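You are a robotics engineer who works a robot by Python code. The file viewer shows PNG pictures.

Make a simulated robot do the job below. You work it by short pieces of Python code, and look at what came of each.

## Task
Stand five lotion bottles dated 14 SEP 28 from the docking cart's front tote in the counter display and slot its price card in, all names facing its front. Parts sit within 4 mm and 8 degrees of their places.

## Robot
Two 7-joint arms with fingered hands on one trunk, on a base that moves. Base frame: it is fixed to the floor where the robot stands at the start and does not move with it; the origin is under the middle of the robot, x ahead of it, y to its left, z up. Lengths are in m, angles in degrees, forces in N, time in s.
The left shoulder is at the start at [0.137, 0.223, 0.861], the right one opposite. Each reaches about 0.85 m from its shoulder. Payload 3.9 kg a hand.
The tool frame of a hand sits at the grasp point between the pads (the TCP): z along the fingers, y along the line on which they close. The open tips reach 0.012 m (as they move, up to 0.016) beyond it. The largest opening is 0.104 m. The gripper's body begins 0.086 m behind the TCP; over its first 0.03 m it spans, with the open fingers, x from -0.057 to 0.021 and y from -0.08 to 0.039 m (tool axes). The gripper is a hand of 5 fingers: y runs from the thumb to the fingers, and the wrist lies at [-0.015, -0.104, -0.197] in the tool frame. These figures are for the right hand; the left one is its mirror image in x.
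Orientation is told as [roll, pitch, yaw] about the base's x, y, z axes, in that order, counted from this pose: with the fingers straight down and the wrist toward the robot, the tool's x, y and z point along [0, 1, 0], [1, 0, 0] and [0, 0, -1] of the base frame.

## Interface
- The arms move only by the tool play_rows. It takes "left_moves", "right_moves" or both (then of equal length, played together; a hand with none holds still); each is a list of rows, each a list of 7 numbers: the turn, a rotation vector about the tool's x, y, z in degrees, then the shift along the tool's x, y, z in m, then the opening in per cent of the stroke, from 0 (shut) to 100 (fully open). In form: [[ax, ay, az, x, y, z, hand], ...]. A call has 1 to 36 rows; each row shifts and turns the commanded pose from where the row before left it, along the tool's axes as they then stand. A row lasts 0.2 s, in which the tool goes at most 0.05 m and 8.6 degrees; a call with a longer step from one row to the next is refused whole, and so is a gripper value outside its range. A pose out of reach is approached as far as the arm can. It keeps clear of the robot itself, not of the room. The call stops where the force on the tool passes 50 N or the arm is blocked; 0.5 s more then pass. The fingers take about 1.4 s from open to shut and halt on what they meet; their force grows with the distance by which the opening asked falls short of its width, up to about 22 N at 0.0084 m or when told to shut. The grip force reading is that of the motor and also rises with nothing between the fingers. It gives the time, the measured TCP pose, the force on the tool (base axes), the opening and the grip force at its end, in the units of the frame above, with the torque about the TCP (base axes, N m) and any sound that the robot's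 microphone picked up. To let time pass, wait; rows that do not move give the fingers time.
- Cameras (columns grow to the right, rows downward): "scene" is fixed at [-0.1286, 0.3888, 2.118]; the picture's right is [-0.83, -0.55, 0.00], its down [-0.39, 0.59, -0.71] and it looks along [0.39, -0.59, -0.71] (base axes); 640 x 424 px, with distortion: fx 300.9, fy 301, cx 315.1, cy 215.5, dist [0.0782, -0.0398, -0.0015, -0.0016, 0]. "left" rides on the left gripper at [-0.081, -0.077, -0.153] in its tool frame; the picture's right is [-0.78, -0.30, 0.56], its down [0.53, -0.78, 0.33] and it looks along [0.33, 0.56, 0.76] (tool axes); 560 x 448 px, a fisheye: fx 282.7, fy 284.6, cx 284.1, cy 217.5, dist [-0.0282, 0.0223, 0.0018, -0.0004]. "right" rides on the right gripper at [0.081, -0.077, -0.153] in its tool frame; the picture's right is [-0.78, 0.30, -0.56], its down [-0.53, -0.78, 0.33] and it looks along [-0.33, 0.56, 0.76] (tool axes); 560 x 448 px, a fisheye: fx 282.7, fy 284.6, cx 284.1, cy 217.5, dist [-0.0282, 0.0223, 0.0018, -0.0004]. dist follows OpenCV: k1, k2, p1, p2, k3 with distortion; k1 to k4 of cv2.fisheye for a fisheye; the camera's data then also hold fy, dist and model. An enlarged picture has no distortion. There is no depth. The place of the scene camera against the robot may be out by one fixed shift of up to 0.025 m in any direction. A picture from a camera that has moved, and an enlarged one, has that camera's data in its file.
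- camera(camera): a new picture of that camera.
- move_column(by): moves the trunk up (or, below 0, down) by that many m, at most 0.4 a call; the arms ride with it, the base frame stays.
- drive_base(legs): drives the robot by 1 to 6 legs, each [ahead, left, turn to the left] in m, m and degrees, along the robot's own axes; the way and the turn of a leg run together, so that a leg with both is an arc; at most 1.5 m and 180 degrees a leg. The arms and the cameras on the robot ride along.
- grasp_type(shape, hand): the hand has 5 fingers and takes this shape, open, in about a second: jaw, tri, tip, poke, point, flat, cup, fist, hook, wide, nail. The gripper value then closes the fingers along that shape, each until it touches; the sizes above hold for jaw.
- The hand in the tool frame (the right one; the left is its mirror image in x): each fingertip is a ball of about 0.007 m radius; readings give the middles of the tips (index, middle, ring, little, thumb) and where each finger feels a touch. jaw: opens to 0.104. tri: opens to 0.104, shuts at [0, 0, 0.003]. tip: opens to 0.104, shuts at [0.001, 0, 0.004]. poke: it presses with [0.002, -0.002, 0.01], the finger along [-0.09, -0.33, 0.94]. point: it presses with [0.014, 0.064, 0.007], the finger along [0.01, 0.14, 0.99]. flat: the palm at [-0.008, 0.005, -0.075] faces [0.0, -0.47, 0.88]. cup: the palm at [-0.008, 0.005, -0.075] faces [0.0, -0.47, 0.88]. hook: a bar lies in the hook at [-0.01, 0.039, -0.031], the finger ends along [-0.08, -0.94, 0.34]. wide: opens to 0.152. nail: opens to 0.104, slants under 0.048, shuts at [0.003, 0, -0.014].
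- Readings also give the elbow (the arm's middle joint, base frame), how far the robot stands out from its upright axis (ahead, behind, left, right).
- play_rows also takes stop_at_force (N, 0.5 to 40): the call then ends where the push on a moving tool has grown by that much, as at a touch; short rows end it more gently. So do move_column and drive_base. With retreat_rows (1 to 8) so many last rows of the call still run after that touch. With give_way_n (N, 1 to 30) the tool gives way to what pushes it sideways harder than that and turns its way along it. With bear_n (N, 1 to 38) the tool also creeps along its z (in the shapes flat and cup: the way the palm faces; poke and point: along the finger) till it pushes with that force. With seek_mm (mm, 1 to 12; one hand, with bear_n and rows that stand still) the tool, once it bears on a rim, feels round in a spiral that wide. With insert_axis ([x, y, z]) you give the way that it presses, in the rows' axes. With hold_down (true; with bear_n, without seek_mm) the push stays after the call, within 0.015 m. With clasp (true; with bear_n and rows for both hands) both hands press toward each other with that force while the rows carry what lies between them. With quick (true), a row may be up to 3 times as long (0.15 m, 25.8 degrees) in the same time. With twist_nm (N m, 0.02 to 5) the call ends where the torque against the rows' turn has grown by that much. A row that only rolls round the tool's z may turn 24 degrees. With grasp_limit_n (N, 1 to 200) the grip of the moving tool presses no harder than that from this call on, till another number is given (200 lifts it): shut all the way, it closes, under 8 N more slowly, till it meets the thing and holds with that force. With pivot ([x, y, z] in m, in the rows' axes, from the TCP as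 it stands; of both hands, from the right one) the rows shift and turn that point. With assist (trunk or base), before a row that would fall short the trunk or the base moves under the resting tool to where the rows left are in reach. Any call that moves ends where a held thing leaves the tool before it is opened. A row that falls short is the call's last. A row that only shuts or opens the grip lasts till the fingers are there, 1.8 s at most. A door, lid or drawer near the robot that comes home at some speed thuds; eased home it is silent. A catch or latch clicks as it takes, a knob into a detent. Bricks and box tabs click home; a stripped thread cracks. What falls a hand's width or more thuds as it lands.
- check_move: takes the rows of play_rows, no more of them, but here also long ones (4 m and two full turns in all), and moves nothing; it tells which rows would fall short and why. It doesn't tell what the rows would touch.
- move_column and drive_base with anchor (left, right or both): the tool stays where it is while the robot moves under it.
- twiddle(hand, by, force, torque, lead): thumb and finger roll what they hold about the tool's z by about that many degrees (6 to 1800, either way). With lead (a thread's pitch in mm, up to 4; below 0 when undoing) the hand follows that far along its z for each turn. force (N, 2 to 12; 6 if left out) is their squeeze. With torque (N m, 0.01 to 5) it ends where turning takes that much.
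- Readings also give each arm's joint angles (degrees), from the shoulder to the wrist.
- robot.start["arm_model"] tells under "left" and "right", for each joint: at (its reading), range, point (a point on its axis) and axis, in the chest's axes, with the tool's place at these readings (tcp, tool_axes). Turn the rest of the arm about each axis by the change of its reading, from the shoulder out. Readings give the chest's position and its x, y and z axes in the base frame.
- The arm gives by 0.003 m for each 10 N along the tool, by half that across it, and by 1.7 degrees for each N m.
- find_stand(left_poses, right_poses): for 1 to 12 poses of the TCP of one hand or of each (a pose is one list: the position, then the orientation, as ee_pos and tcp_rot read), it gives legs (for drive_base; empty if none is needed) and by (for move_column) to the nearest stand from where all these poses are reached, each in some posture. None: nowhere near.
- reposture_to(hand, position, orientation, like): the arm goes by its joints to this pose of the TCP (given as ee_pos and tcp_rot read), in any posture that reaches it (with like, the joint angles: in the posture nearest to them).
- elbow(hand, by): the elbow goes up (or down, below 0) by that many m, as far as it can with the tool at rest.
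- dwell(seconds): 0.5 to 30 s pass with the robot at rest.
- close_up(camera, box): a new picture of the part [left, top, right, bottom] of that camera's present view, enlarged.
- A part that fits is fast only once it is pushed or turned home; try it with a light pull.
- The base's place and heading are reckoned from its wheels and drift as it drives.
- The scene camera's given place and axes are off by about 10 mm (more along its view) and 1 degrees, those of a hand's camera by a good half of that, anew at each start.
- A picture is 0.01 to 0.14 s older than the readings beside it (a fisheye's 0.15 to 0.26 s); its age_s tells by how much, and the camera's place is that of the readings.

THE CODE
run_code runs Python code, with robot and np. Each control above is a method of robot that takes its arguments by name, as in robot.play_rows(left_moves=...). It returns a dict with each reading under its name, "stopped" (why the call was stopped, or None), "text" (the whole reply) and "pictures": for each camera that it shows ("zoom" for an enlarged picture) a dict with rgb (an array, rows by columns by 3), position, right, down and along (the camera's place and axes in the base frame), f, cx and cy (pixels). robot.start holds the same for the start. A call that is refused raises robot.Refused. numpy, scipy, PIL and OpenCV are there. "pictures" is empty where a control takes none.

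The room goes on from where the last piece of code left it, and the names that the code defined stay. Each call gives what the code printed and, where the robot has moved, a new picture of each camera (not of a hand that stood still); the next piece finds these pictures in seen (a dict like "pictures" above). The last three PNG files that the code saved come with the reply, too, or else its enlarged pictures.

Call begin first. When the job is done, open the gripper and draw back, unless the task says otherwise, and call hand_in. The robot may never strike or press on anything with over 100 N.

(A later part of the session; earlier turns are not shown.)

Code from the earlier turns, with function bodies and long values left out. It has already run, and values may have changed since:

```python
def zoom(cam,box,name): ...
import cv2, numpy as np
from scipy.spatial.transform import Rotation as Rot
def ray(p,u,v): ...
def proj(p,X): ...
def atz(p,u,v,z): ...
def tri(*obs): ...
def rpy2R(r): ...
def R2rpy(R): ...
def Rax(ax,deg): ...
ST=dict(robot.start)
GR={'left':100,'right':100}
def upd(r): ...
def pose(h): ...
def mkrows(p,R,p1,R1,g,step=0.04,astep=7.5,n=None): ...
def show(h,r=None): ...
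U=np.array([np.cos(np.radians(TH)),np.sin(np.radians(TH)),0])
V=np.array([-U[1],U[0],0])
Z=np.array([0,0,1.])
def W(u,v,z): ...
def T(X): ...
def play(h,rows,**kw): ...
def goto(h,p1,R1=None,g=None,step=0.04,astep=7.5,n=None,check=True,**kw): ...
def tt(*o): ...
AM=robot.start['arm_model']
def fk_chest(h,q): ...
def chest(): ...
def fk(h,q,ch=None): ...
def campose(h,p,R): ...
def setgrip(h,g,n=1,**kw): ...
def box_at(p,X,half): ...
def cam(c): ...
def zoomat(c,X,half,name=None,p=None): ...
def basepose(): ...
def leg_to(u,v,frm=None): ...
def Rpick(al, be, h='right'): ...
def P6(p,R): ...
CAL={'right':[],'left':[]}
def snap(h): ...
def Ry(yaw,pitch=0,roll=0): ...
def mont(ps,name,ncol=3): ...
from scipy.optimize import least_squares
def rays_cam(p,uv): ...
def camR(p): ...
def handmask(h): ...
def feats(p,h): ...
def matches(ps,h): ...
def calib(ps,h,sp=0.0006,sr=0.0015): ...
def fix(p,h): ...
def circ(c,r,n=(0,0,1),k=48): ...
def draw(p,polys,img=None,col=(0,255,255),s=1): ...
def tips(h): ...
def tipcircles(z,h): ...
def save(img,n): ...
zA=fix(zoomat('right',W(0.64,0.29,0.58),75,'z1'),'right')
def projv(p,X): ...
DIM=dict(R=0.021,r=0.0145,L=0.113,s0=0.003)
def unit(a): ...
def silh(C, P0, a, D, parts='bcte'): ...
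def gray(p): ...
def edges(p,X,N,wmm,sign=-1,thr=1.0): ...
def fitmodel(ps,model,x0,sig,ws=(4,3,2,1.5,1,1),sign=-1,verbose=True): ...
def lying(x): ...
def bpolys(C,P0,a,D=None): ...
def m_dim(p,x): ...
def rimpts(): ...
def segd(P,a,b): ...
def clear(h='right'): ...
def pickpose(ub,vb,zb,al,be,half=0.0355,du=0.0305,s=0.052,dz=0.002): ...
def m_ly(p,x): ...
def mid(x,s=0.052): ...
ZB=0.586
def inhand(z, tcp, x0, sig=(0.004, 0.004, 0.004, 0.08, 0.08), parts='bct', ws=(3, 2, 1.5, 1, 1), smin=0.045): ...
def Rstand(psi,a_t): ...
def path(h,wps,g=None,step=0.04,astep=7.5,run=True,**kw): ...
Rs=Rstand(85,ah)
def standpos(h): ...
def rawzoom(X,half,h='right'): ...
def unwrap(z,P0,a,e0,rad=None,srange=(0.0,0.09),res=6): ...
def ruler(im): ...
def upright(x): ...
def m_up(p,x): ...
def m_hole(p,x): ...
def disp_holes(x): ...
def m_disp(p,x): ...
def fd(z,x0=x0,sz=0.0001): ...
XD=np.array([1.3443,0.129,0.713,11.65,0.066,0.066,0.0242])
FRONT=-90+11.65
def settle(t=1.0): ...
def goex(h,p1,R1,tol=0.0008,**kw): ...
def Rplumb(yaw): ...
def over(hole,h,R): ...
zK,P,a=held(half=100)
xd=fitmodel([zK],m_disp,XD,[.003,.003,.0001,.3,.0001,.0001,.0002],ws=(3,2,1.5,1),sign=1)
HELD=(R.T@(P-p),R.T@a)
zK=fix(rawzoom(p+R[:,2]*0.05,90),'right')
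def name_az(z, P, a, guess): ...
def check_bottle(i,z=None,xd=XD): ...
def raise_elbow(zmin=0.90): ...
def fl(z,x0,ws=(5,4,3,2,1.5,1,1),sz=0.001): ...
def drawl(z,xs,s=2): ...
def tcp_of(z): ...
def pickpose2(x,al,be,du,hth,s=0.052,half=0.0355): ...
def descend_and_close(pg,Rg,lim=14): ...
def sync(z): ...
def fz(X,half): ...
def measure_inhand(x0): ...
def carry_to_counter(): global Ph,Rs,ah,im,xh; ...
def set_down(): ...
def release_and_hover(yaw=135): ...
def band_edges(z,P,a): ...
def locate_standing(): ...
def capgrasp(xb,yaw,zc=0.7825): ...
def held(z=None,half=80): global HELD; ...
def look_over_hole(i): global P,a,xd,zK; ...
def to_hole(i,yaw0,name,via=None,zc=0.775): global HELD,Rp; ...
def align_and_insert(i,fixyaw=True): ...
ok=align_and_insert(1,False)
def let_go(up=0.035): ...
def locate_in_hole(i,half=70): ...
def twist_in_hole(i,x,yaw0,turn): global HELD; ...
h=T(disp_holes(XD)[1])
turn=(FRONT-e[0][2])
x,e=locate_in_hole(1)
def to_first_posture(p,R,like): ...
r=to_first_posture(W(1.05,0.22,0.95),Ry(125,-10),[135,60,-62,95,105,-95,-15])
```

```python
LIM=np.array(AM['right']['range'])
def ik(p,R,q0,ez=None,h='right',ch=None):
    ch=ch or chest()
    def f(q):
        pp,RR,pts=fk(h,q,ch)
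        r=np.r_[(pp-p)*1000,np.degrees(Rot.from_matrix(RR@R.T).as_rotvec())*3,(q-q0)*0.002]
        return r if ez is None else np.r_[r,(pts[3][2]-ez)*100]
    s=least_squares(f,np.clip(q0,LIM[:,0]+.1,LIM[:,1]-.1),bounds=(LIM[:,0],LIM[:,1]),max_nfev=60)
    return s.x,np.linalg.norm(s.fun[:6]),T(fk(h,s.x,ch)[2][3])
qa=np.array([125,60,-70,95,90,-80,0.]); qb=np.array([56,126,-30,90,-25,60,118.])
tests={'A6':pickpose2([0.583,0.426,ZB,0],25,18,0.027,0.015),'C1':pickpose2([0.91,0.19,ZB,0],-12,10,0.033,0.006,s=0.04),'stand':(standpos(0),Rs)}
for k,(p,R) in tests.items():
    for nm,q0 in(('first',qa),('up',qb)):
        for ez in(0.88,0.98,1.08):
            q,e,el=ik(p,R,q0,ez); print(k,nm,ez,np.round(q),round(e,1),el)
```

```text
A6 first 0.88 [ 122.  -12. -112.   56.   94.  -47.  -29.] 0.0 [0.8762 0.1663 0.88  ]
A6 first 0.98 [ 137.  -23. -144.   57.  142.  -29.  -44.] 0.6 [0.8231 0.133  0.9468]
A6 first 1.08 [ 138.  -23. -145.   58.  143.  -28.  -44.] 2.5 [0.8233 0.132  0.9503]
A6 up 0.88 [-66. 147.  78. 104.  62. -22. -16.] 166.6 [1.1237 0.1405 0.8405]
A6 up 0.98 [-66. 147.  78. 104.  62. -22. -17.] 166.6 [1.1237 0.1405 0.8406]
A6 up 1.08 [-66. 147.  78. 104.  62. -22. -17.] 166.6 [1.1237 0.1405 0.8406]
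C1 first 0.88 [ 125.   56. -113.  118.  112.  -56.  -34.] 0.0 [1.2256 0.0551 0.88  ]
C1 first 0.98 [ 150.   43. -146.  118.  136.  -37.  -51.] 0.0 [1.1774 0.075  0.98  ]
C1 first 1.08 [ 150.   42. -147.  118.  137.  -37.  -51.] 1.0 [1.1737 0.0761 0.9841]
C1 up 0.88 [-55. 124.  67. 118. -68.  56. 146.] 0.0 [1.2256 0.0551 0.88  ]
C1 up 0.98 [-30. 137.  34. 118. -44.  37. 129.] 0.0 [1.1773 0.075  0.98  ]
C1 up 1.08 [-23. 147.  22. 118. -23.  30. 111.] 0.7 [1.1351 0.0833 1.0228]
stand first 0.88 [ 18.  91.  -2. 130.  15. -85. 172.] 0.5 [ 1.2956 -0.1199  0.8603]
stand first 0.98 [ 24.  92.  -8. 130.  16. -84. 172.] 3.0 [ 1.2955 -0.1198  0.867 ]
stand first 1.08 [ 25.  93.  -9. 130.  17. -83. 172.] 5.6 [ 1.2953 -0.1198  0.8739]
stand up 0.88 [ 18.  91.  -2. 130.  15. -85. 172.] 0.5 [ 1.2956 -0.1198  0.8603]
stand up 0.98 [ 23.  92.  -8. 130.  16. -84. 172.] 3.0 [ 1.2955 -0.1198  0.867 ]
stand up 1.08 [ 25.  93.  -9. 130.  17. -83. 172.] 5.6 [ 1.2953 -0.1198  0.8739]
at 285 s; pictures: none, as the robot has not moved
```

```python
q0=np.array(ST['right_joint angles'])
best=None
for qg in ([119.6,106.2,-72.9,114.7,40.6,-67.3,133.8],[125,100,-60,110,45,-60,125],[130,95,-60,105,50,-55,115],[128,90,-55,105,55,-60,100]):
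    qg=np.array(qg); P_=np.array([T(fk('right',q0+(qg-q0)*t)[0]) for t in np.linspace(0,1,11)])
    pg_,Rg_,pts=fk('right',qg)
    dev=max(segd(P_[i:i+1],P_[0],P_[-1]) for i in range(11)); print(qg,P_[-1],'dev %.3f'%dev,'zmin %.3f'%P_[:,2].min(),'umax %.2f vmax %.2f'%(P_[:,0].max(),P_[:,1].max()))
qg=np.array([130,95,-60,105,50,-55,115.]); pg_,Rg_,pts=fk('right',qg)
r=to_first_posture(pg_,Rg_,[float(v) for v in qg])
```

```text
[119.6 106.2 -72.9 114.7  40.6 -67.3 133.8] [1.3752 0.2455 0.8852] dev 0.160 zmin 0.885 umax 1.39 vmax 0.25
[125 100 -60 110  45 -60 125] [1.3362 0.2645 1.0373] dev 0.135 zmin 0.972 umax 1.35 vmax 0.26
[130  95 -60 105  50 -55 115] [1.3126 0.2835 1.0792] dev 0.120 zmin 0.972 umax 1.34 vmax 0.28
[128  90 -55 105  55 -60 100] [1.2677 0.2996 1.0758] dev 0.125 zmin 0.972 umax 1.31 vmax 0.30
Traceback (most recent call last):
  File "code56", line 9, in <module>
    r=to_first_posture(pg_,Rg_,[float(v) for v in qg])
  File "code54", line 5, in to_first_posture
    r=upd(robot.reposture_to(hand='right',position=[float(v) for v in p],orientation=[float(v) for v in R2rpy(R)],like=like)); show('right'); clear(); return r
          ~~~~~~~~~~~~~~~~~~^^^^^^^^^^^^^^^^^^^^^^^^^^^^^^^^^^^^^^^^^^^^^^^^^^^^^^^^^^^^^^^^^^^^^^^^^^^^^^^^^^^^^^^^^^^^^^^^
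Refused: it found no way there; nothing moved
at 285 s; pictures: scene
```

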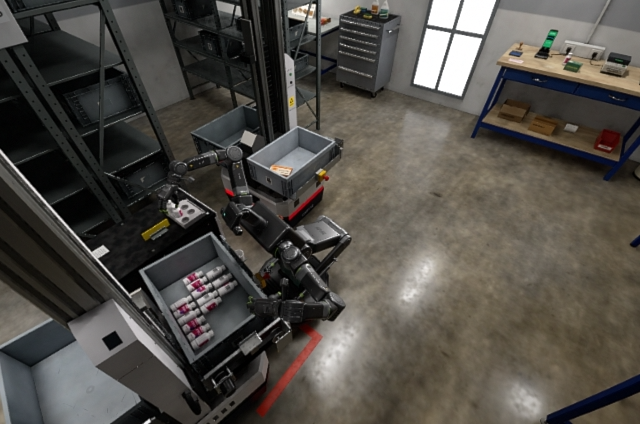

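```python
def joint_steps(qg,n=4):
    q0=np.array(ST['right_joint angles'])
    for t in np.linspace(0,1,n+1)[1:]:
        q=q0+(np.array(qg)-q0)*t; p,R,pts=fk('right',q)
        print('to',np.round(q),T(p),'elbow',T(pts[3]))
        try: to_first_posture(p,R,[float(v) for v in q])
        except robot.Refused as e: print('refused',e); return False
        if ST['stopped']: return False
    return True
joint_steps([130,95,-60,105,50,-55,115.],4)
```

```text
to [ 75. 129. -24. 106.  -7.  27. 149.] [1.1528 0.2064 1.0886] elbow [ 1.2321 -0.2762  1.0077]
right t 286.8 pos [1.1641, -0.1321, 1.0888] rot [22.0, -51.4, 75.6] F [0.0, 0.7, 0.2] w 0.0458 gf 0.0 q [68.2, 139.4, -28.2, 106.4, 24.1, 29.0, 123.1] stop None
  sh [ 0.9688 -0.1482  0.8601] elb [ 1.1924 -0.2891  1.0546] wr [1.2485 0.0015 1.1196] rim dist upper 0.219 fore 0.409 cam [1.1426 0.0228 1.1361]
to [ 93. 118. -36. 106.  12.  -1. 137.] [1.2523 0.2067 1.1623] elbow [ 1.2675 -0.2633  0.9323]
refused it found no way there; nothing moved
at 287 s; pictures: scene, right
```

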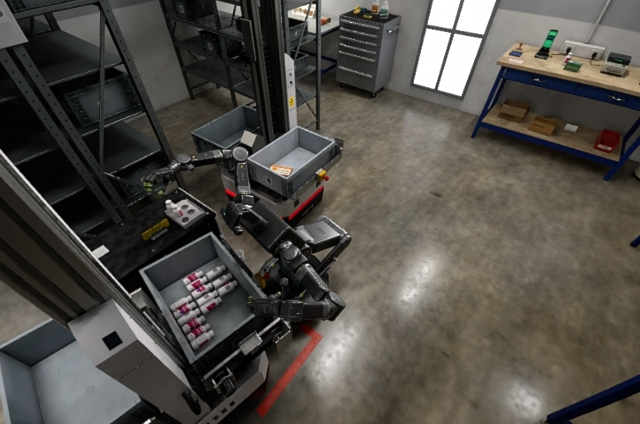

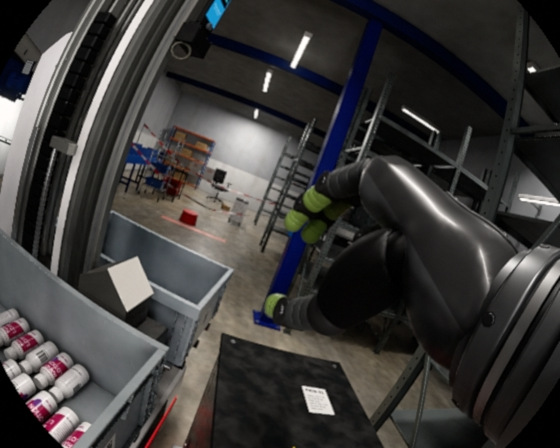

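```python
def joint_rows(qg,n):
    q0=np.array(ST['right_joint angles']); rows=[]; p,R,_=fk('right',q0); Ps=[]
    for t in np.linspace(0,1,n+1)[1:]:
        p1,R1,_=fk('right',q0+(np.array(qg)-q0)*t); rows+=mkrows(p,R,p1,R1,GR['right']); p,R=p1,R1; Ps.append(T(p))
    print(np.array(Ps).min(0),np.array(Ps).max(0)); return rows
q=np.array(ST['right_joint angles']); q[5]=-45
rows=joint_rows(q,15); c=robot.check_move(right_moves=rows); print(c['text'][:200])
if 'every row' in c['text']:
    play('right',rows); show('right'); clear()
```

```text
[1.1691 0.1538 1.0977] [1.4049 0.2251 1.1686]
every row is in reach
right fingertips at the last pose, as now bent (base frame): [[1.405, -0.247, 1.195], [1.412, -0.261, 1.187], [1.356, -0.3, 1.162], [1.357, -0.312, 1.158], [1.38, -0.24, 1.138]]
right t 290.2 pos [1.3919, -0.2504, 1.1667] rot [61.5, -59.5, -28.2] F [-0.1, 0.0, 0.8] w 0.0458 gf 0.0 q [72.8, 132.4, -25.1, 106.2, 25.3, -48.5, 113.0] stop None
  sh [ 0.9693 -0.1471  0.8604] elb [ 1.2201 -0.2824  1.0231] wr [1.2498 0.0033 1.1199] rim dist upper 0.218 fore 0.407 cam [1.2262 0.0967 1.1735]
at 290 s; pictures: scene, right
```

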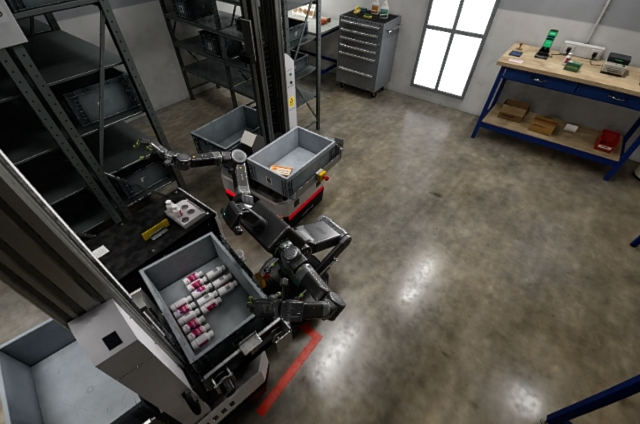

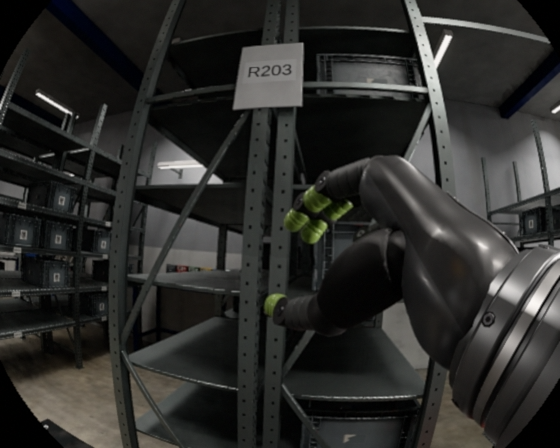

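```python
upd(robot.elbow(hand='right',by=-0.15)); show('right'); clear()
rows=joint_rows([135,85,-62,95,100,-90,0],22); c=robot.check_move(right_moves=rows[:36]); print(len(rows),c['text'][:200])
if 'every row' in c['text']:
    play('right',rows); show('right'); clear()
```

```text
right t 292.1 pos [1.3928, -0.249, 1.1671] rot [61.5, -59.6, -28.1] F [0.1, 0.2, -0.5] w 0.0458 gf 0.0 q [114.1, 98.3, -32.6, 106.3, 22.0, -65.2, 69.8] stop None
  sh [ 0.9694 -0.1469  0.8606] elb [ 1.2958 -0.1748  0.8793] wr [1.2495 0.0038 1.1197] rim dist upper 0.218 fore 0.360 cam [1.2267 0.098  1.1737]
[1.2001 0.1673 0.9222] [1.4052 0.2494 1.1529]
22 every row is in reach
right fingertips at the last pose, as now bent (base frame): [[1.207, -0.089, 0.919], [1.224, -0.089, 0.919], [1.243, -0.135, 0.972], [1.255, -0.136, 0.977], [1.216, -0.151, 0.91
right t 296.9 pos [1.216, -0.1194, 0.9183] rot [2.2, -8.4, 89.9] F [-0.5, 0.4, 0.3] w 0.0458 gf 0.0 q [105.3, 82.0, -28.2, 95.2, 96.2, -94.5, 0.6] stop None
  sh [ 0.9675 -0.1475  0.8605] elb [ 1.2891 -0.0825  0.8666] wr [1.2571 0.1089 1.0994] rim dist upper 0.206 fore 0.311 cam [1.1556 0.1168 1.0614]
at 297 s; pictures: scene, right
```

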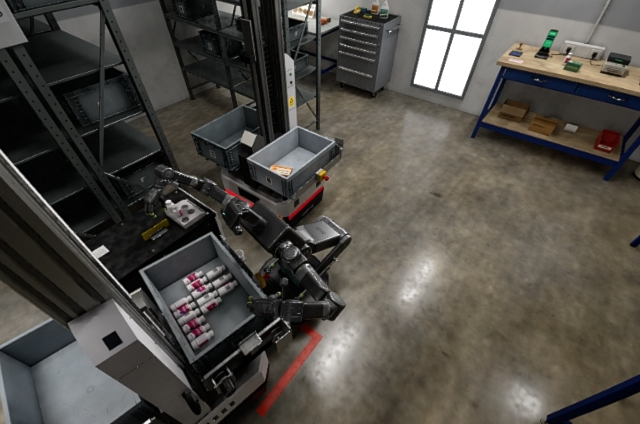

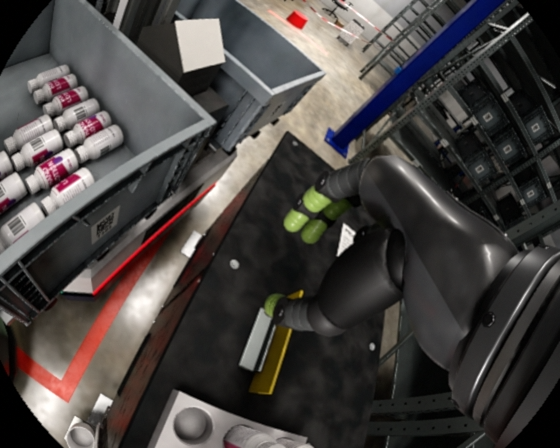

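```python
path('right',[(W(0.9,0.28,0.89),Ry(150,0,10)),(W(0.62,0.36,0.78),Rpick(22,18))],g=55); clear(); show('right')
raise_elbow(0.91)
goto('right',W(0.575,0.385,0.69),Rpick(22,18)); settle(); show('right'); clear()
zC=fz(W(0.61,0.37,0.59),70)
xa6=fl(zC,[0.582,0.424,ZB,0.05]); xa5=fl(zC,[0.631,0.424,ZB,0.0]); print(xa6,xa5,mid(xa6),mid(xa5))
save(drawl(zC,[xa6,xa5]),'z1')
```

```text
rows 16
  sh [ 0.9663 -0.1468  0.8623] elb [0.9208 0.1764 0.896 ] wr [0.6601 0.296  0.994 ] rim dist upper 0.105 fore 0.143 cam [0.6584 0.2278 0.9086]
right t 301.2 pos [0.6988, 0.1674, 0.778] rot [-21.8, 18.5, 163.0] F [0.0, -0.4, -0.6] w 0.0568 gf 0.0 q [121.9, -3.3, -70.6, 64.5, 76.5, -84.1, -31.8] stop None
right t 304.4 pos [0.6608, 0.2077, 0.69] rot [-22.4, 17.9, 163.4] F [-0.7, 0.1, -0.5] w 0.0568 gf 0.1 q [121.1, -11.3, -87.3, 50.1, 84.7, -67.2, -36.3] stop None
  sh [ 0.9662 -0.1472  0.8607] elb [0.8749 0.1672 0.8836] wr [0.6153 0.3222 0.9045] rim dist upper 0.097 fore 0.142 cam [0.6132 0.2546 0.8189]
   fit n 43 of 50 median mm 0.32
   fit n 47 of 50 median mm 0.10
[0.5812 0.4249 0.5854 0.006 ] [ 0.6274  0.4235  0.5854 -0.001 ] [0.5815 0.3729 0.5854] [0.6274 0.3715 0.5854]
at 304 s; pictures: scene, right, z1.png
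```

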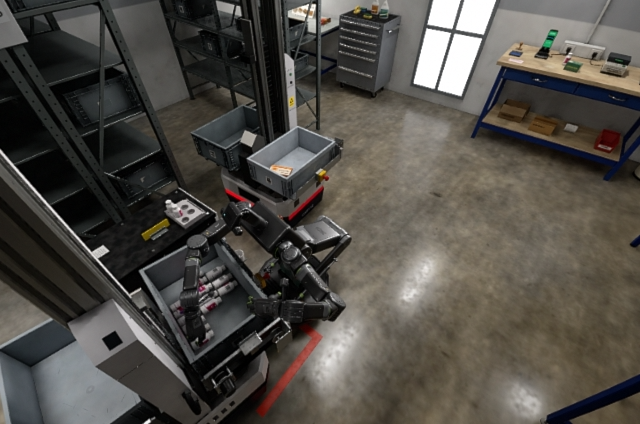

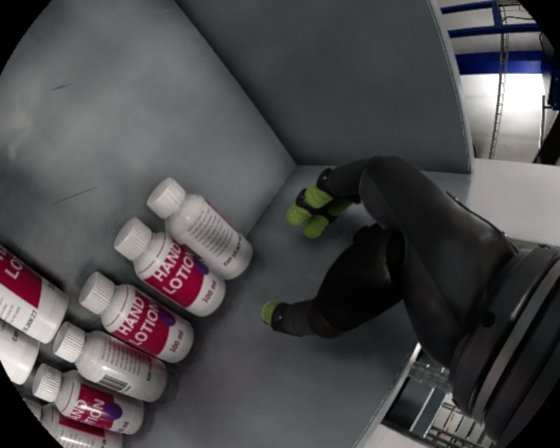

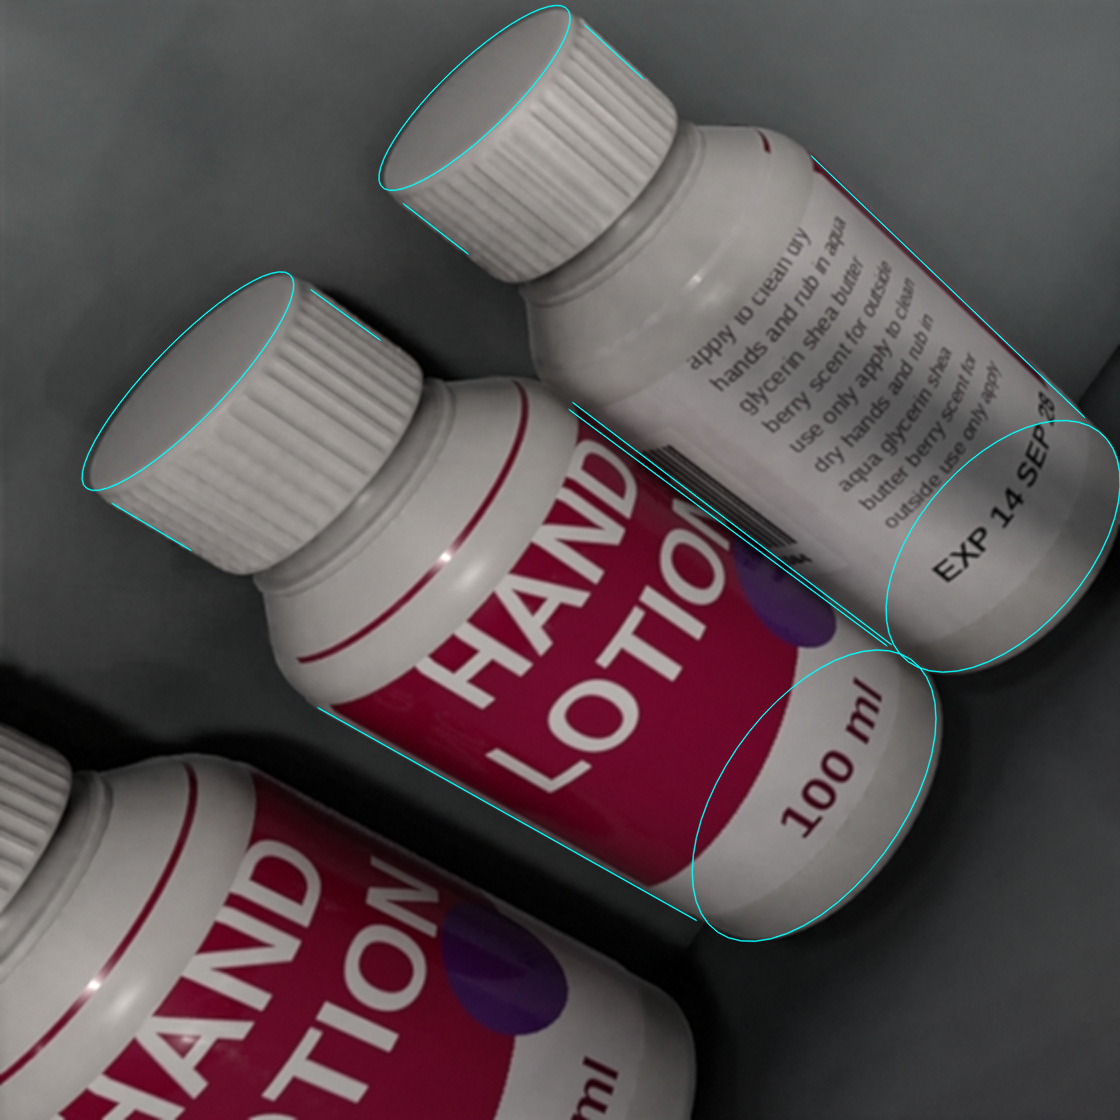

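```python
def topview(p,z=0.60,ur=(0.52,1.02),vr=(0.06,0.45),res=0.0005):
    uu,vv=np.meshgrid(np.arange(*ur,res),np.arange(vr[1],vr[0],-res))
    X=uu[...,None]*U+vv[...,None]*V+Z*z
    uv=projv(p,X.reshape(-1,3)).reshape(*uu.shape,2).astype(np.float32)
    im=cv2.remap(p['rgb'],uv[...,0],uv[...,1],cv2.INTER_CUBIC)
    return (255*(im/255.)**0.7).astype(np.uint8)
now=fix(snap('right'),'right')
for nm,p in (('cal2',fix(CAL['right'][2],'right')),('cal13',fix(CAL['right'][13],'right')),('cal14',fix(CAL['right'][14],'right')),('now',now)):
    print(nm,[np.round(fitmodel([p],m_ly,[u,0.424,ZB,0.0],[.006,.004,.0005,.05],ws=(5,4,3,2,1.5),verbose=False)[[0,1,3]],4) for u in (0.582,0.630,0.686)])
zo=dict(zA)
xo=fitmodel([zA],m_ly,[0.632,0.424,ZB,0],[.006,.004,.0005,.05],ws=(4,3,2,1.5,1)); print(xo)
ims=[ruler(unwrap(zA,*lying(xo),Z)),ruler(unwrap(zC,*lying(xa5),Z))]
save(np.vstack(ims),'z2')
mont([topview(fix(CAL['right'][13],'right'),ZB,ur=(0.52,0.8),vr=(0.2,0.45)),topview(now,ZB,ur=(0.52,0.8),vr=(0.2,0.45))],'z1')
settle(0.5);
```

```text
cal2 [array([0.5835, 0.4259, 0.0045]), array([0.6279, 0.4242, 0.0052]), array([ 0.6888,  0.4269, -0.038 ])]
cal13 [array([0.5808, 0.4252, 0.0123]), array([ 0.6283,  0.4241, -0.0118]), array([ 0.6848,  0.4244, -0.0119])]
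cal14 [array([ 0.5822,  0.4259, -0.0033]), array([ 0.6281,  0.4245, -0.0079]), array([ 0.6844,  0.4242, -0.0102])]
now [array([0.5809, 0.4244, 0.0092]), array([ 0.6283,  0.423 , -0.0095]), array([ 0.6843,  0.4241, -0.0078])]
   fit n 36 of 50 median mm 0.14
[0.6279 0.425  0.5859 0.0046]
at 305 s; pictures: scene, z2.png, z1.png
```

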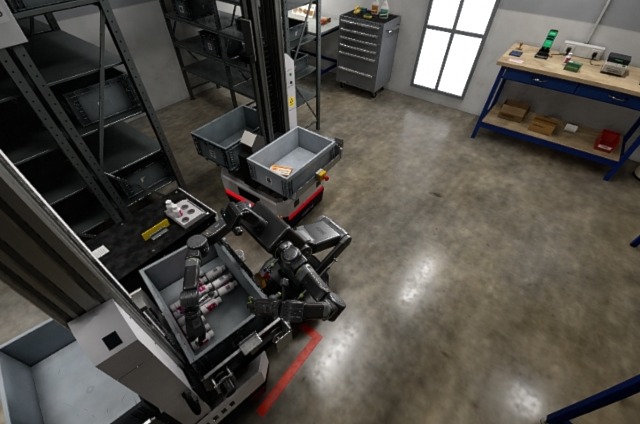

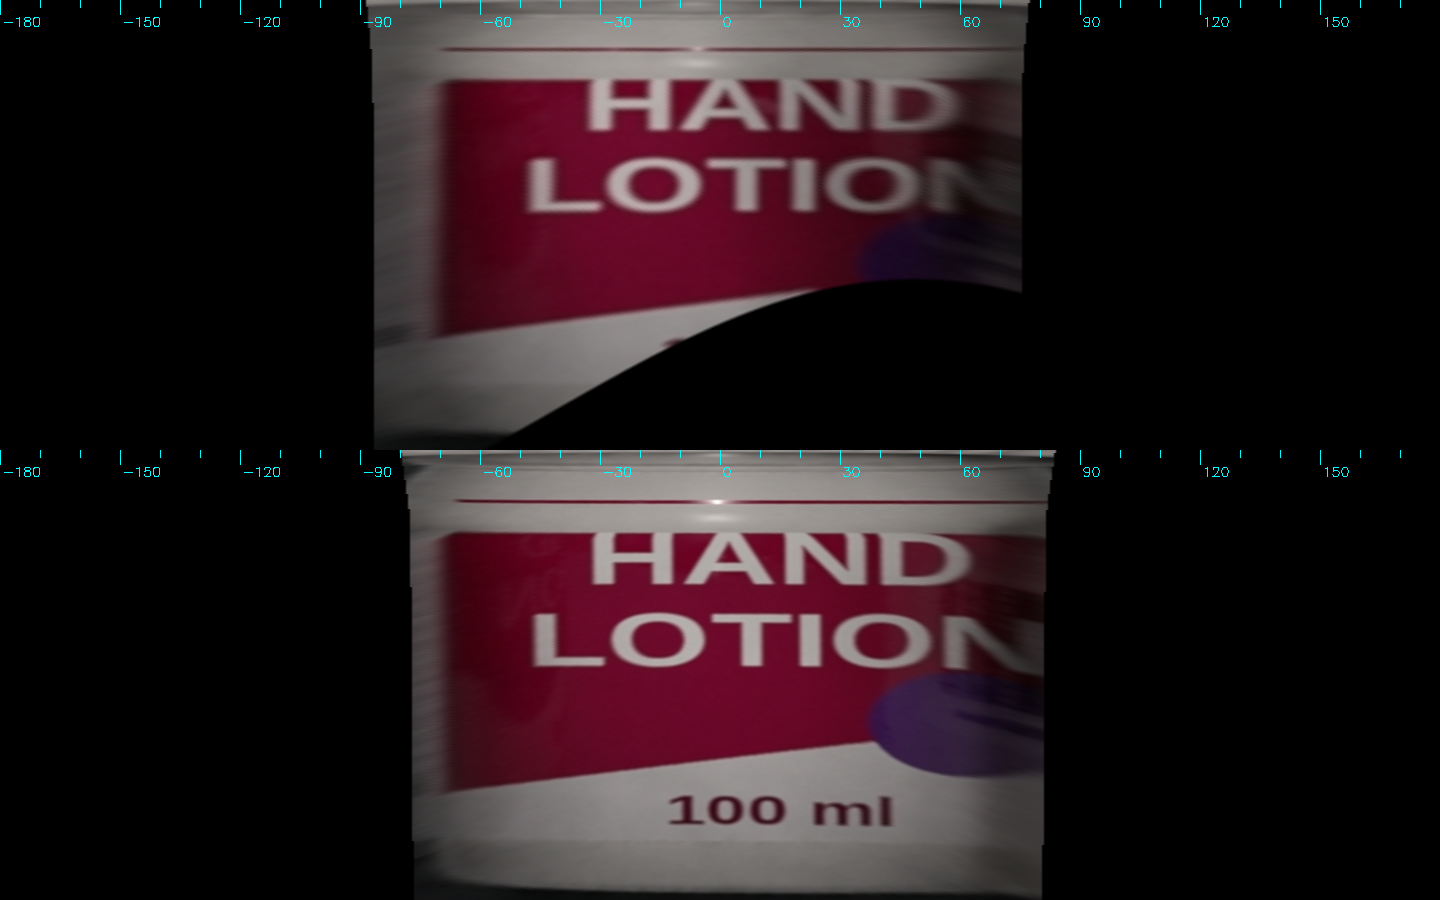

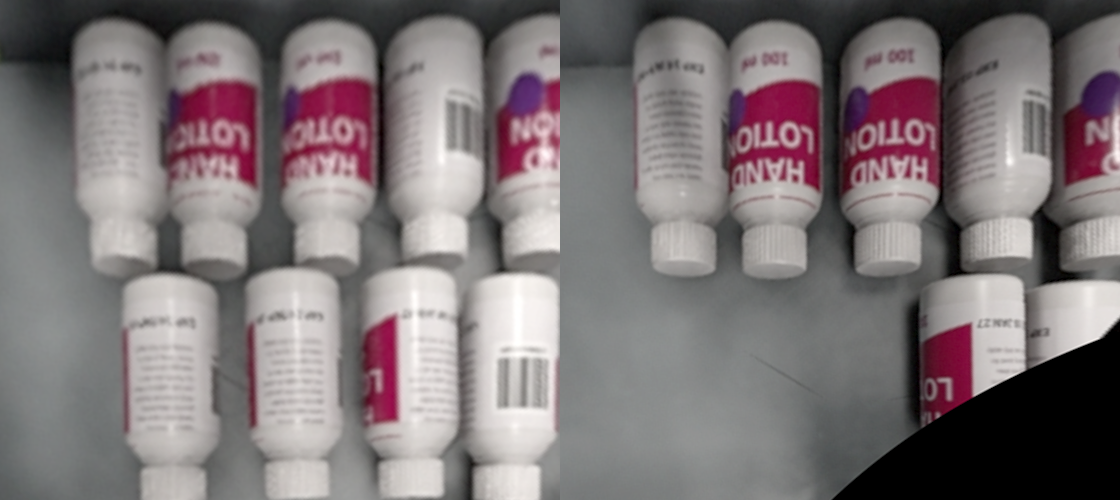

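```python
upd(robot.grasp_type(shape='tip',hand='right')); GR['right']=100
setgrip('right',41); print(ST['right_fingertips'])
pg,Rg=pickpose2(xa6,10,20,0.0228,0.009,s=0.099,half=0.0285)
goto('right',pg+Z*0.035,Rg); settle(); zC=fz(W(0.60,0.36,0.59),90); clear()
xa6=fl(zC,xa6,ws=(3,2,1.5,1)); xa5=fl(zC,xa5,ws=(3,2,1.5,1)); c6,c5=mid(xa6,0.099),mid(xa5,0.099); print(c6,c5)
pg,Rg=pickpose2(xa6,10,20,(c5[0]-c6[0])/2-0.0005,0.009,s=0.099,half=0.0285)
goto('right',pg+Z*0.018,Rg); settle(0.6); z=fz(pg,90); print(T(pose('right')[0]-pg))
r=goto('right',pg,Rg,step=0.004,stop_at_force=2.5); settle(0.6); zD=fz(pg,90); show('right'); print([T(t) for t in tips('right')[[0,4]]],r.get('right_touch')); clear()
mont([drawl(zC,[xa6,xa5],1),drawl(zD,[xa6,xa5],1)],'z1')
```

```text
[[0.0003, 0.0276, 0.0043], [-0.009, -0.0041, -0.0475], [-0.0241, -0.0078, -0.0559], [-0.037, -0.0083, -0.0614], [-0.0002, -0.0285, 0.0036]]
  sh [ 0.9659 -0.1449  0.8587] elb [0.8818 0.1722 0.8525] wr [0.6078 0.3017 0.8483] rim dist upper 0.076 fore 0.124 cam [0.6038 0.2161 0.7788]
   fit n 24 of 50 median mm 0.12
   fit n 39 of 50 median mm 0.14
[0.5823 0.3258 0.5871] [0.6274 0.3251 0.5853]
[0.0015 0.0007 0.018 ]
right t 313.1 pos [0.64413, 0.14826, 0.58741] rot [-10.18, 20.15, 162.08] F [-0.4, -0.7, -0.2] w 0.043 gf 0.0 q [113.1, -11.4, -93.0, 54.1, 86.4, -66.7, -26.1] stop None
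[array([0.5505, 0.3271, 0.5739]), array([0.6038, 0.326 , 0.5952])] None
  sh [ 0.9667 -0.1453  0.8605] elb [0.8749 0.1689 0.8365] wr [0.6051 0.3048 0.8132] rim dist upper 0.066 fore 0.112 cam [0.5978 0.2188 0.7419]
at 313 s; pictures: scene, right, z1.png
```

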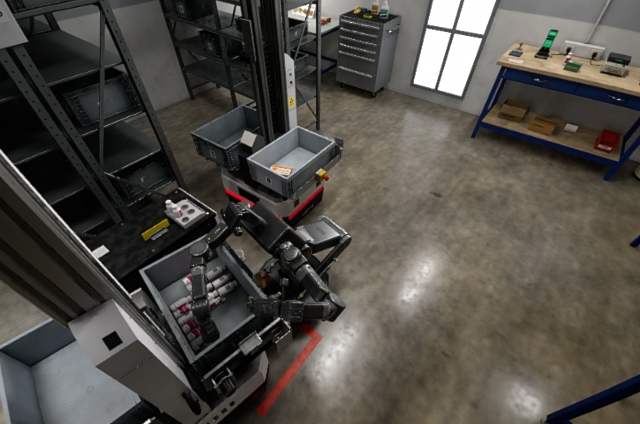

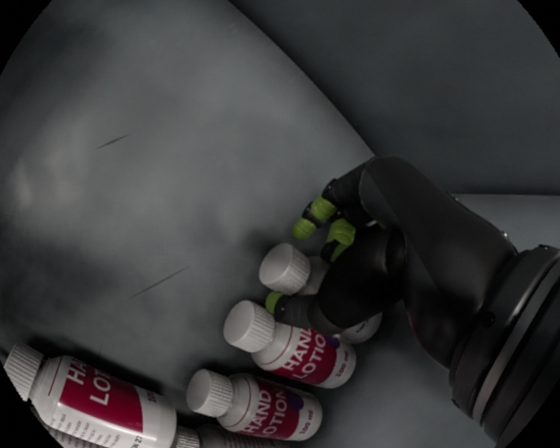

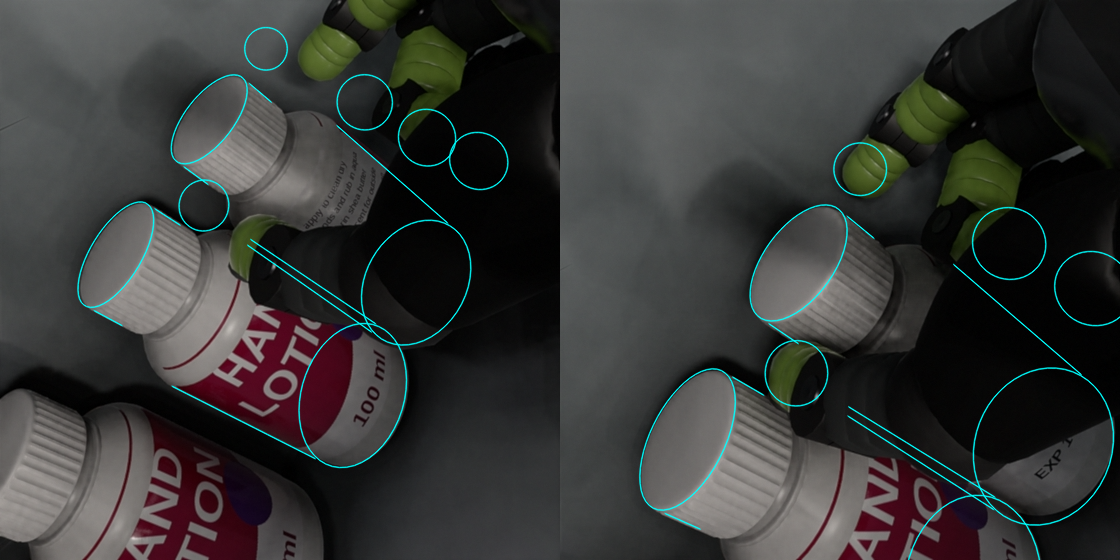

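```python
r=setgrip('right',0,n=2,grasp_limit_n=7); show('right'); print(ST['right_fingertips'],r.get('right_touch'))
assert ST['right_grip_width']>0.02
p,R=pose('right')
goto('right',p+Z*0.004-V*0.006-U*0.002,R,step=0.004,stop_at_force=6)
upd(robot.elbow(hand='right',by=0.025)); clear()
p,R=pose('right')
r=goto('right',p-V*0.04-U*0.018,R,step=0.005,stop_at_force=6); show('right')
p,R=pose('right')
r=goto('right',p-V*0.04-U*0.002,R,step=0.005,stop_at_force=6); settle(0.5); show('right'); clear()
zD=fz(pose('right')[0],110); save(zD['rgb'],'z1')
```

```text
right t 315.2 pos [0.6438, 0.1503, 0.5894] rot [-10.2, 20.1, 162.0] F [0.0, 0.0, 0.0] w 0.0219 gf 6.9 q [113.1, -11.4, -92.9, 54.1, 86.4, -66.6, -26.1] stop None
[[0.0008, 0.0136, 0.0044], [-0.0091, -0.004, -0.0534], [-0.024, -0.0069, -0.0622], [-0.0356, -0.0083, -0.0678], [-0.0008, -0.0266, 0.0036]] [[0.0013, 0.0096, 0.0037], None, None, None, [-0.0004, -0.0204, 0.0028]]
  sh [ 0.9652 -0.1459  0.8605] elb [0.8709 0.1684 0.862 ] wr [0.6014 0.299  0.8155] rim dist upper 0.083 fore 0.127 cam [0.5953 0.2158 0.748 ]
right t 319.3 pos [0.6122, 0.1114, 0.5919] rot [-10.1, 20.1, 162.0] F [-0.3, 0.5, -1.1] w 0.0218 gf 7.2 q [113.9, -11.8, -94.0, 63.1, 83.8, -66.9, -16.0] stop None
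right t 322.1 pos [0.5992, 0.0749, 0.5907] rot [-10.2, 20.1, 162.1] F [-0.5, 0.0, -1.0] w 0.0218 gf 7.2 q [111.8, -10.0, -91.8, 72.9, 77.8, -69.7, -7.6] stop None
  sh [ 0.9652 -0.146   0.8603] elb [0.8812 0.1697 0.8296] wr [0.5825 0.2187 0.8144] rim dist upper 0.061 fore 0.110 cam [0.5759 0.1356 0.7451]
at 322 s; pictures: scene, right, z1.png
```

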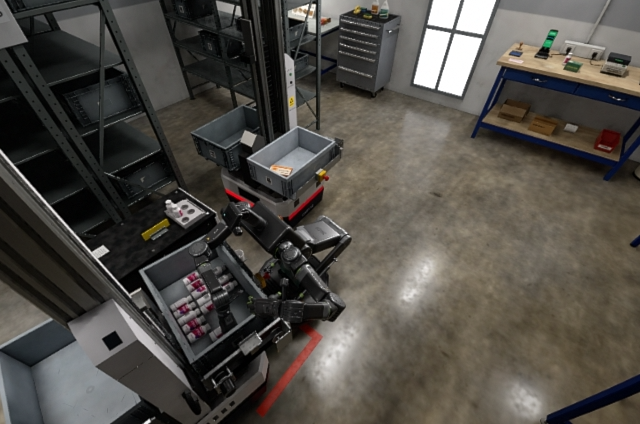

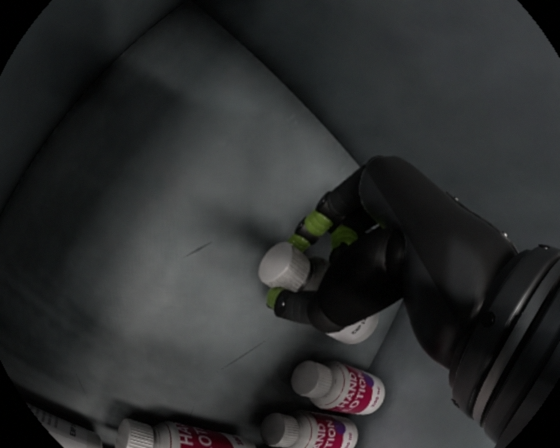

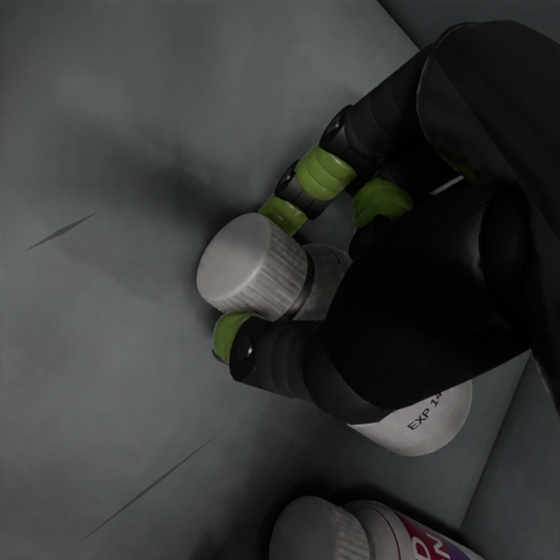

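```python
p,R=pose('right')
goto('right',p-Z*0.003,R); setgrip('right',45)
p,R=pose('right'); goto('right',p+Z*0.06,R,step=0.015)
upd(robot.grasp_type(shape='tri',hand='right')); GR['right']=100
goto('right',W(0.56,0.30,0.68),Rpick(22,12),g=58); raise_elbow(0.90); settle(); clear()
zC=fz(W(0.58,0.29,0.59),90)
xa6=fl(zC,[0.560,0.339,ZB,0.0],ws=(10,8,6,4,3,2,1.5,1)); xa5=fl(zC,xa5); print(xa6,xa5)
save(drawl(zC,[xa6,xa5],1.5),'z1')
```

```text
sh [ 0.967  -0.1455  0.8587] elb [0.9198 0.1763 0.9023] wr [0.6234 0.2378 0.888 ] rim dist upper 0.107 fore 0.149 cam [0.6108 0.1676 0.8041]
   fit n 50 of 50 median mm 0.08
   fit n 42 of 50 median mm 0.24
[ 0.5621  0.3398  0.5869 -0.0287] [0.627  0.4252 0.5873 0.001 ]
at 329 s; pictures: scene, right, z1.png
```

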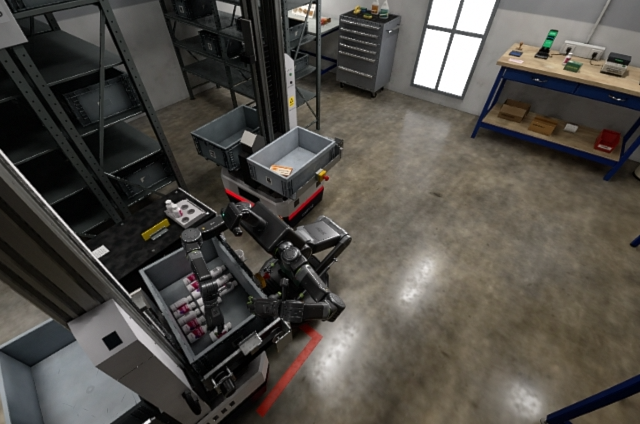

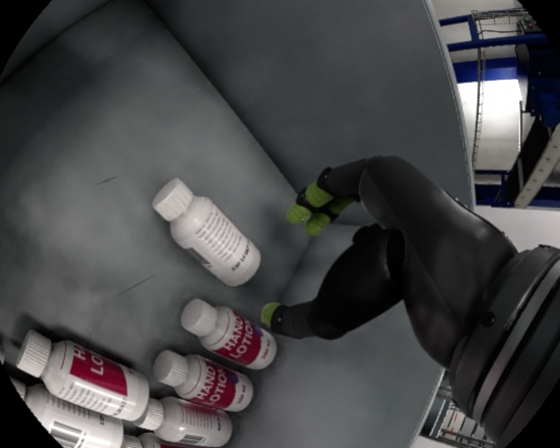

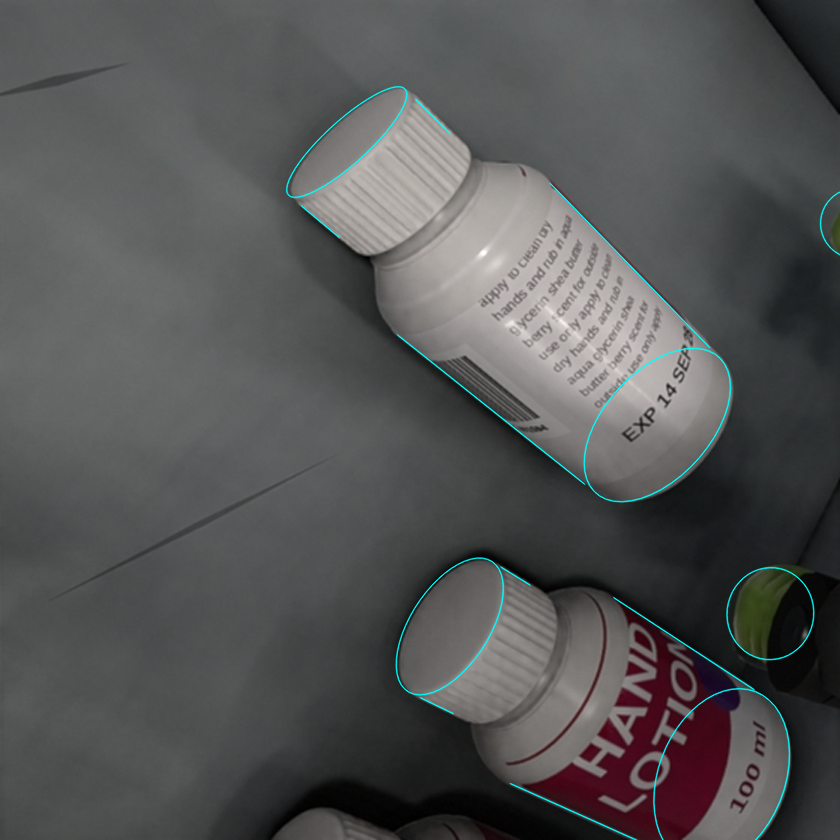

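```python
def descend_and_close(pg,Rg,lim=14,ez=0.88):
    goto('right',pg+Z*0.03,Rg); raise_elbow(ez); settle(0.6); fz(pg,90)
    r=goto('right',pg,Rg,step=0.004,stop_at_force=2.5); settle(0.5); z=fz(pg,110); show('right'); clear(); print([T(t) for t in tips('right')[[0,1,4]]],r.get('right_touch'))
    r=setgrip('right',0,n=2,grasp_limit_n=lim); show('right'); print(ST['right_fingertips'],r.get('right_touch'))
    return z
pg,Rg=pickpose2(xa6,24,12,0.035,0.009,half=0.037)
zD=descend_and_close(pg,Rg)
p,R=pose('right')
r=goto('right',p+Z*0.04,Rg,step=0.008); settle(0.5); show('right'); print(r.get('right_touch'))
xh,Ph,ah,im=measure_inhand([0,-0.002,0.005,np.radians(25),0])
mont([zD,im],'z1')
```

```text
right t 334.4 pos [0.61495, 0.11616, 0.59288] rot [-24.12, 11.65, 161.83] F [-0.5, -0.1, -0.2] w 0.0602 gf 0.2 q [109.4, -3.5, -92.2, 80.8, 61.8, -60.0, -6.7] stop None
  sh [ 0.9656 -0.1468  0.861 ] elb [0.9181 0.1749 0.8169] wr [0.6183 0.2157 0.7981] rim dist upper 0.052 fore 0.092 cam [0.6063 0.1491 0.7128]
[array([0.5209, 0.2814, 0.5782]), array([0.5201, 0.2979, 0.5849]), array([0.5948, 0.2872, 0.5982])] None
right t 336.2 pos [0.6161, 0.1162, 0.5932] rot [-24.1, 11.7, 162.0] F [-0.6, -0.3, 0.1] w 0.0372 gf 14.1 q [109.4, -3.5, -92.2, 80.7, 61.8, -60.0, -6.7] stop None
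[[0.0088, 0.0203, 0.004], [-0.0089, 0.02, 0.003], [-0.0251, -0.0072, -0.0578], [-0.0359, -0.0077, -0.0644], [-0.0001, -0.0336, 0.0033]] [[0.0084, 0.0165, 0.0033], [-0.0082, 0.0151, 0.005], None, None, [0.0007, -0.029, 0.0047]]
right t 338.3 pos [0.6134, 0.1156, 0.6315] rot [-24.0, 11.7, 161.5] F [0.3, 0.4, -0.5] w 0.0352 gf 14.0 q [112.7, -3.5, -88.9, 81.9, 64.8, -63.9, -6.9] stop None
[[0.0097, 0.0163, 0.0036], [-0.008, 0.0149, 0.0052], None, None, [0.0007, -0.029, 0.0037]]
   fit n 25 of 41 median mm 0.21
inhand [ 0.0021 -0.003   0.0052] [25.5118 -4.375 ]
at 338 s; pictures: scene, right, z1.png
```

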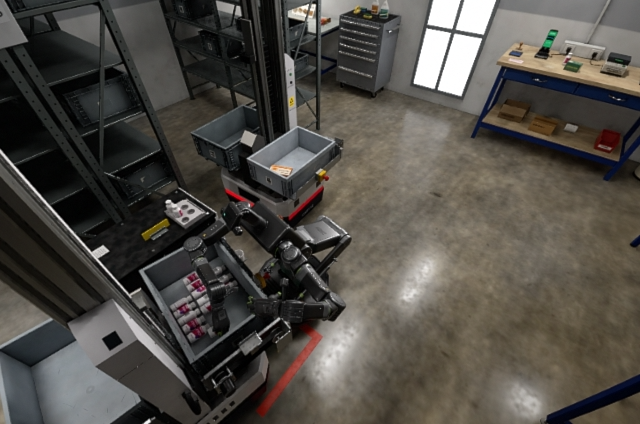

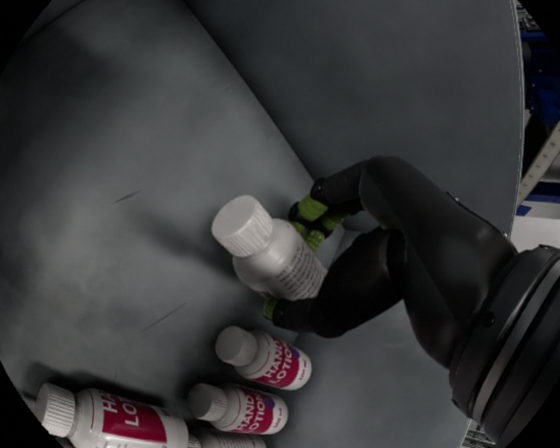

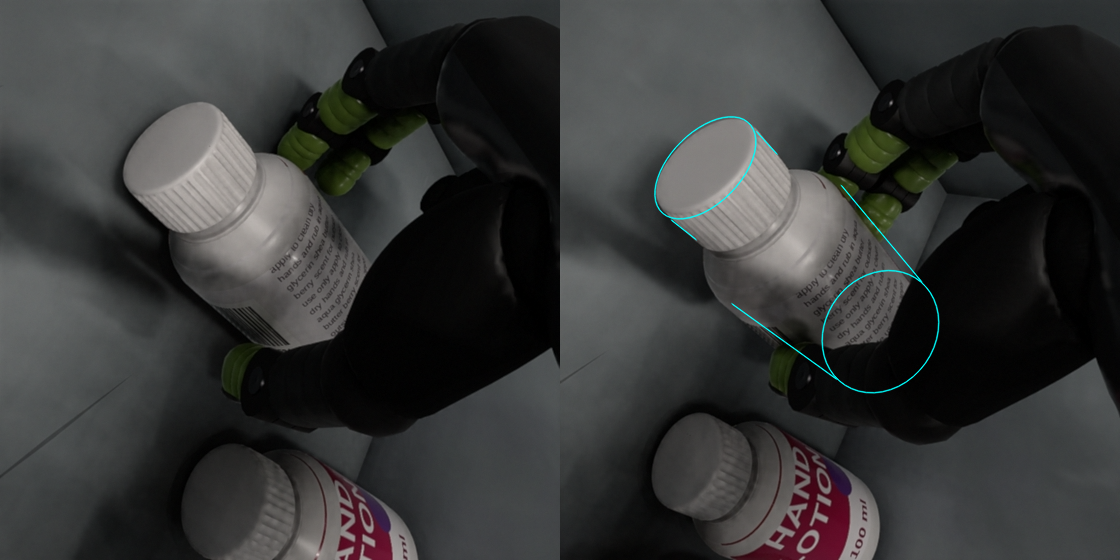

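```python
xh,Ph,ah,im=measure_inhand([0.0025,-0.006,0.007,np.radians(26),-0.02])
carry_to_counter()
z2=zoom('scene',[130,170,250,280],'z2')
```

```text
fit n 41 of 41 median mm 0.11
inhand [ 0.0028 -0.0046  0.0066] [27.7726 -2.8316]
rows 35
right t 349.3 pos [1.2612, -0.0759, 0.8524] rot [62.1, 2.9, -23.2] F [-0.1, 0.3, -1.9] w 0.0346 gf 14.3 q [126.0, 88.7, -81.6, 129.0, 34.5, -94.6, 152.4] stop None
  sh [ 0.9694 -0.1462  0.8593] elb [ 1.2957 -0.112   0.8664] wr [1.1099 0.1161 0.9393] rim dist upper 0.212 fore 0.185 cam [1.1499 0.1989 0.9993]
   fit n 39 of 41 median mm 0.03
inhand [ 0.0022 -0.0064  0.0051] [28.1067 -0.6116]
right t 351.2 pos [1.2615, -0.0764, 0.7636] rot [61.8, 0.8, -21.7] F [0.1, -0.4, -1.7] w 0.0345 gf 14.1 q [113.6, 91.3, -89.5, 131.3, 20.5, -86.2, 163.7] stop None
  sh [ 0.9695 -0.1463  0.8594] elb [ 1.297  -0.1259  0.8589] wr [1.1121 0.1139 0.8459] rim dist upper 0.214 fore 0.114 cam [1.1475 0.1977 0.9083]
   fit n 40 of 41 median mm 0.03
inhand [ 0.0021 -0.0065  0.0049] [28.3214 -0.3069]
at 351 s; pictures: scene, right, z1.png, z2.png
```

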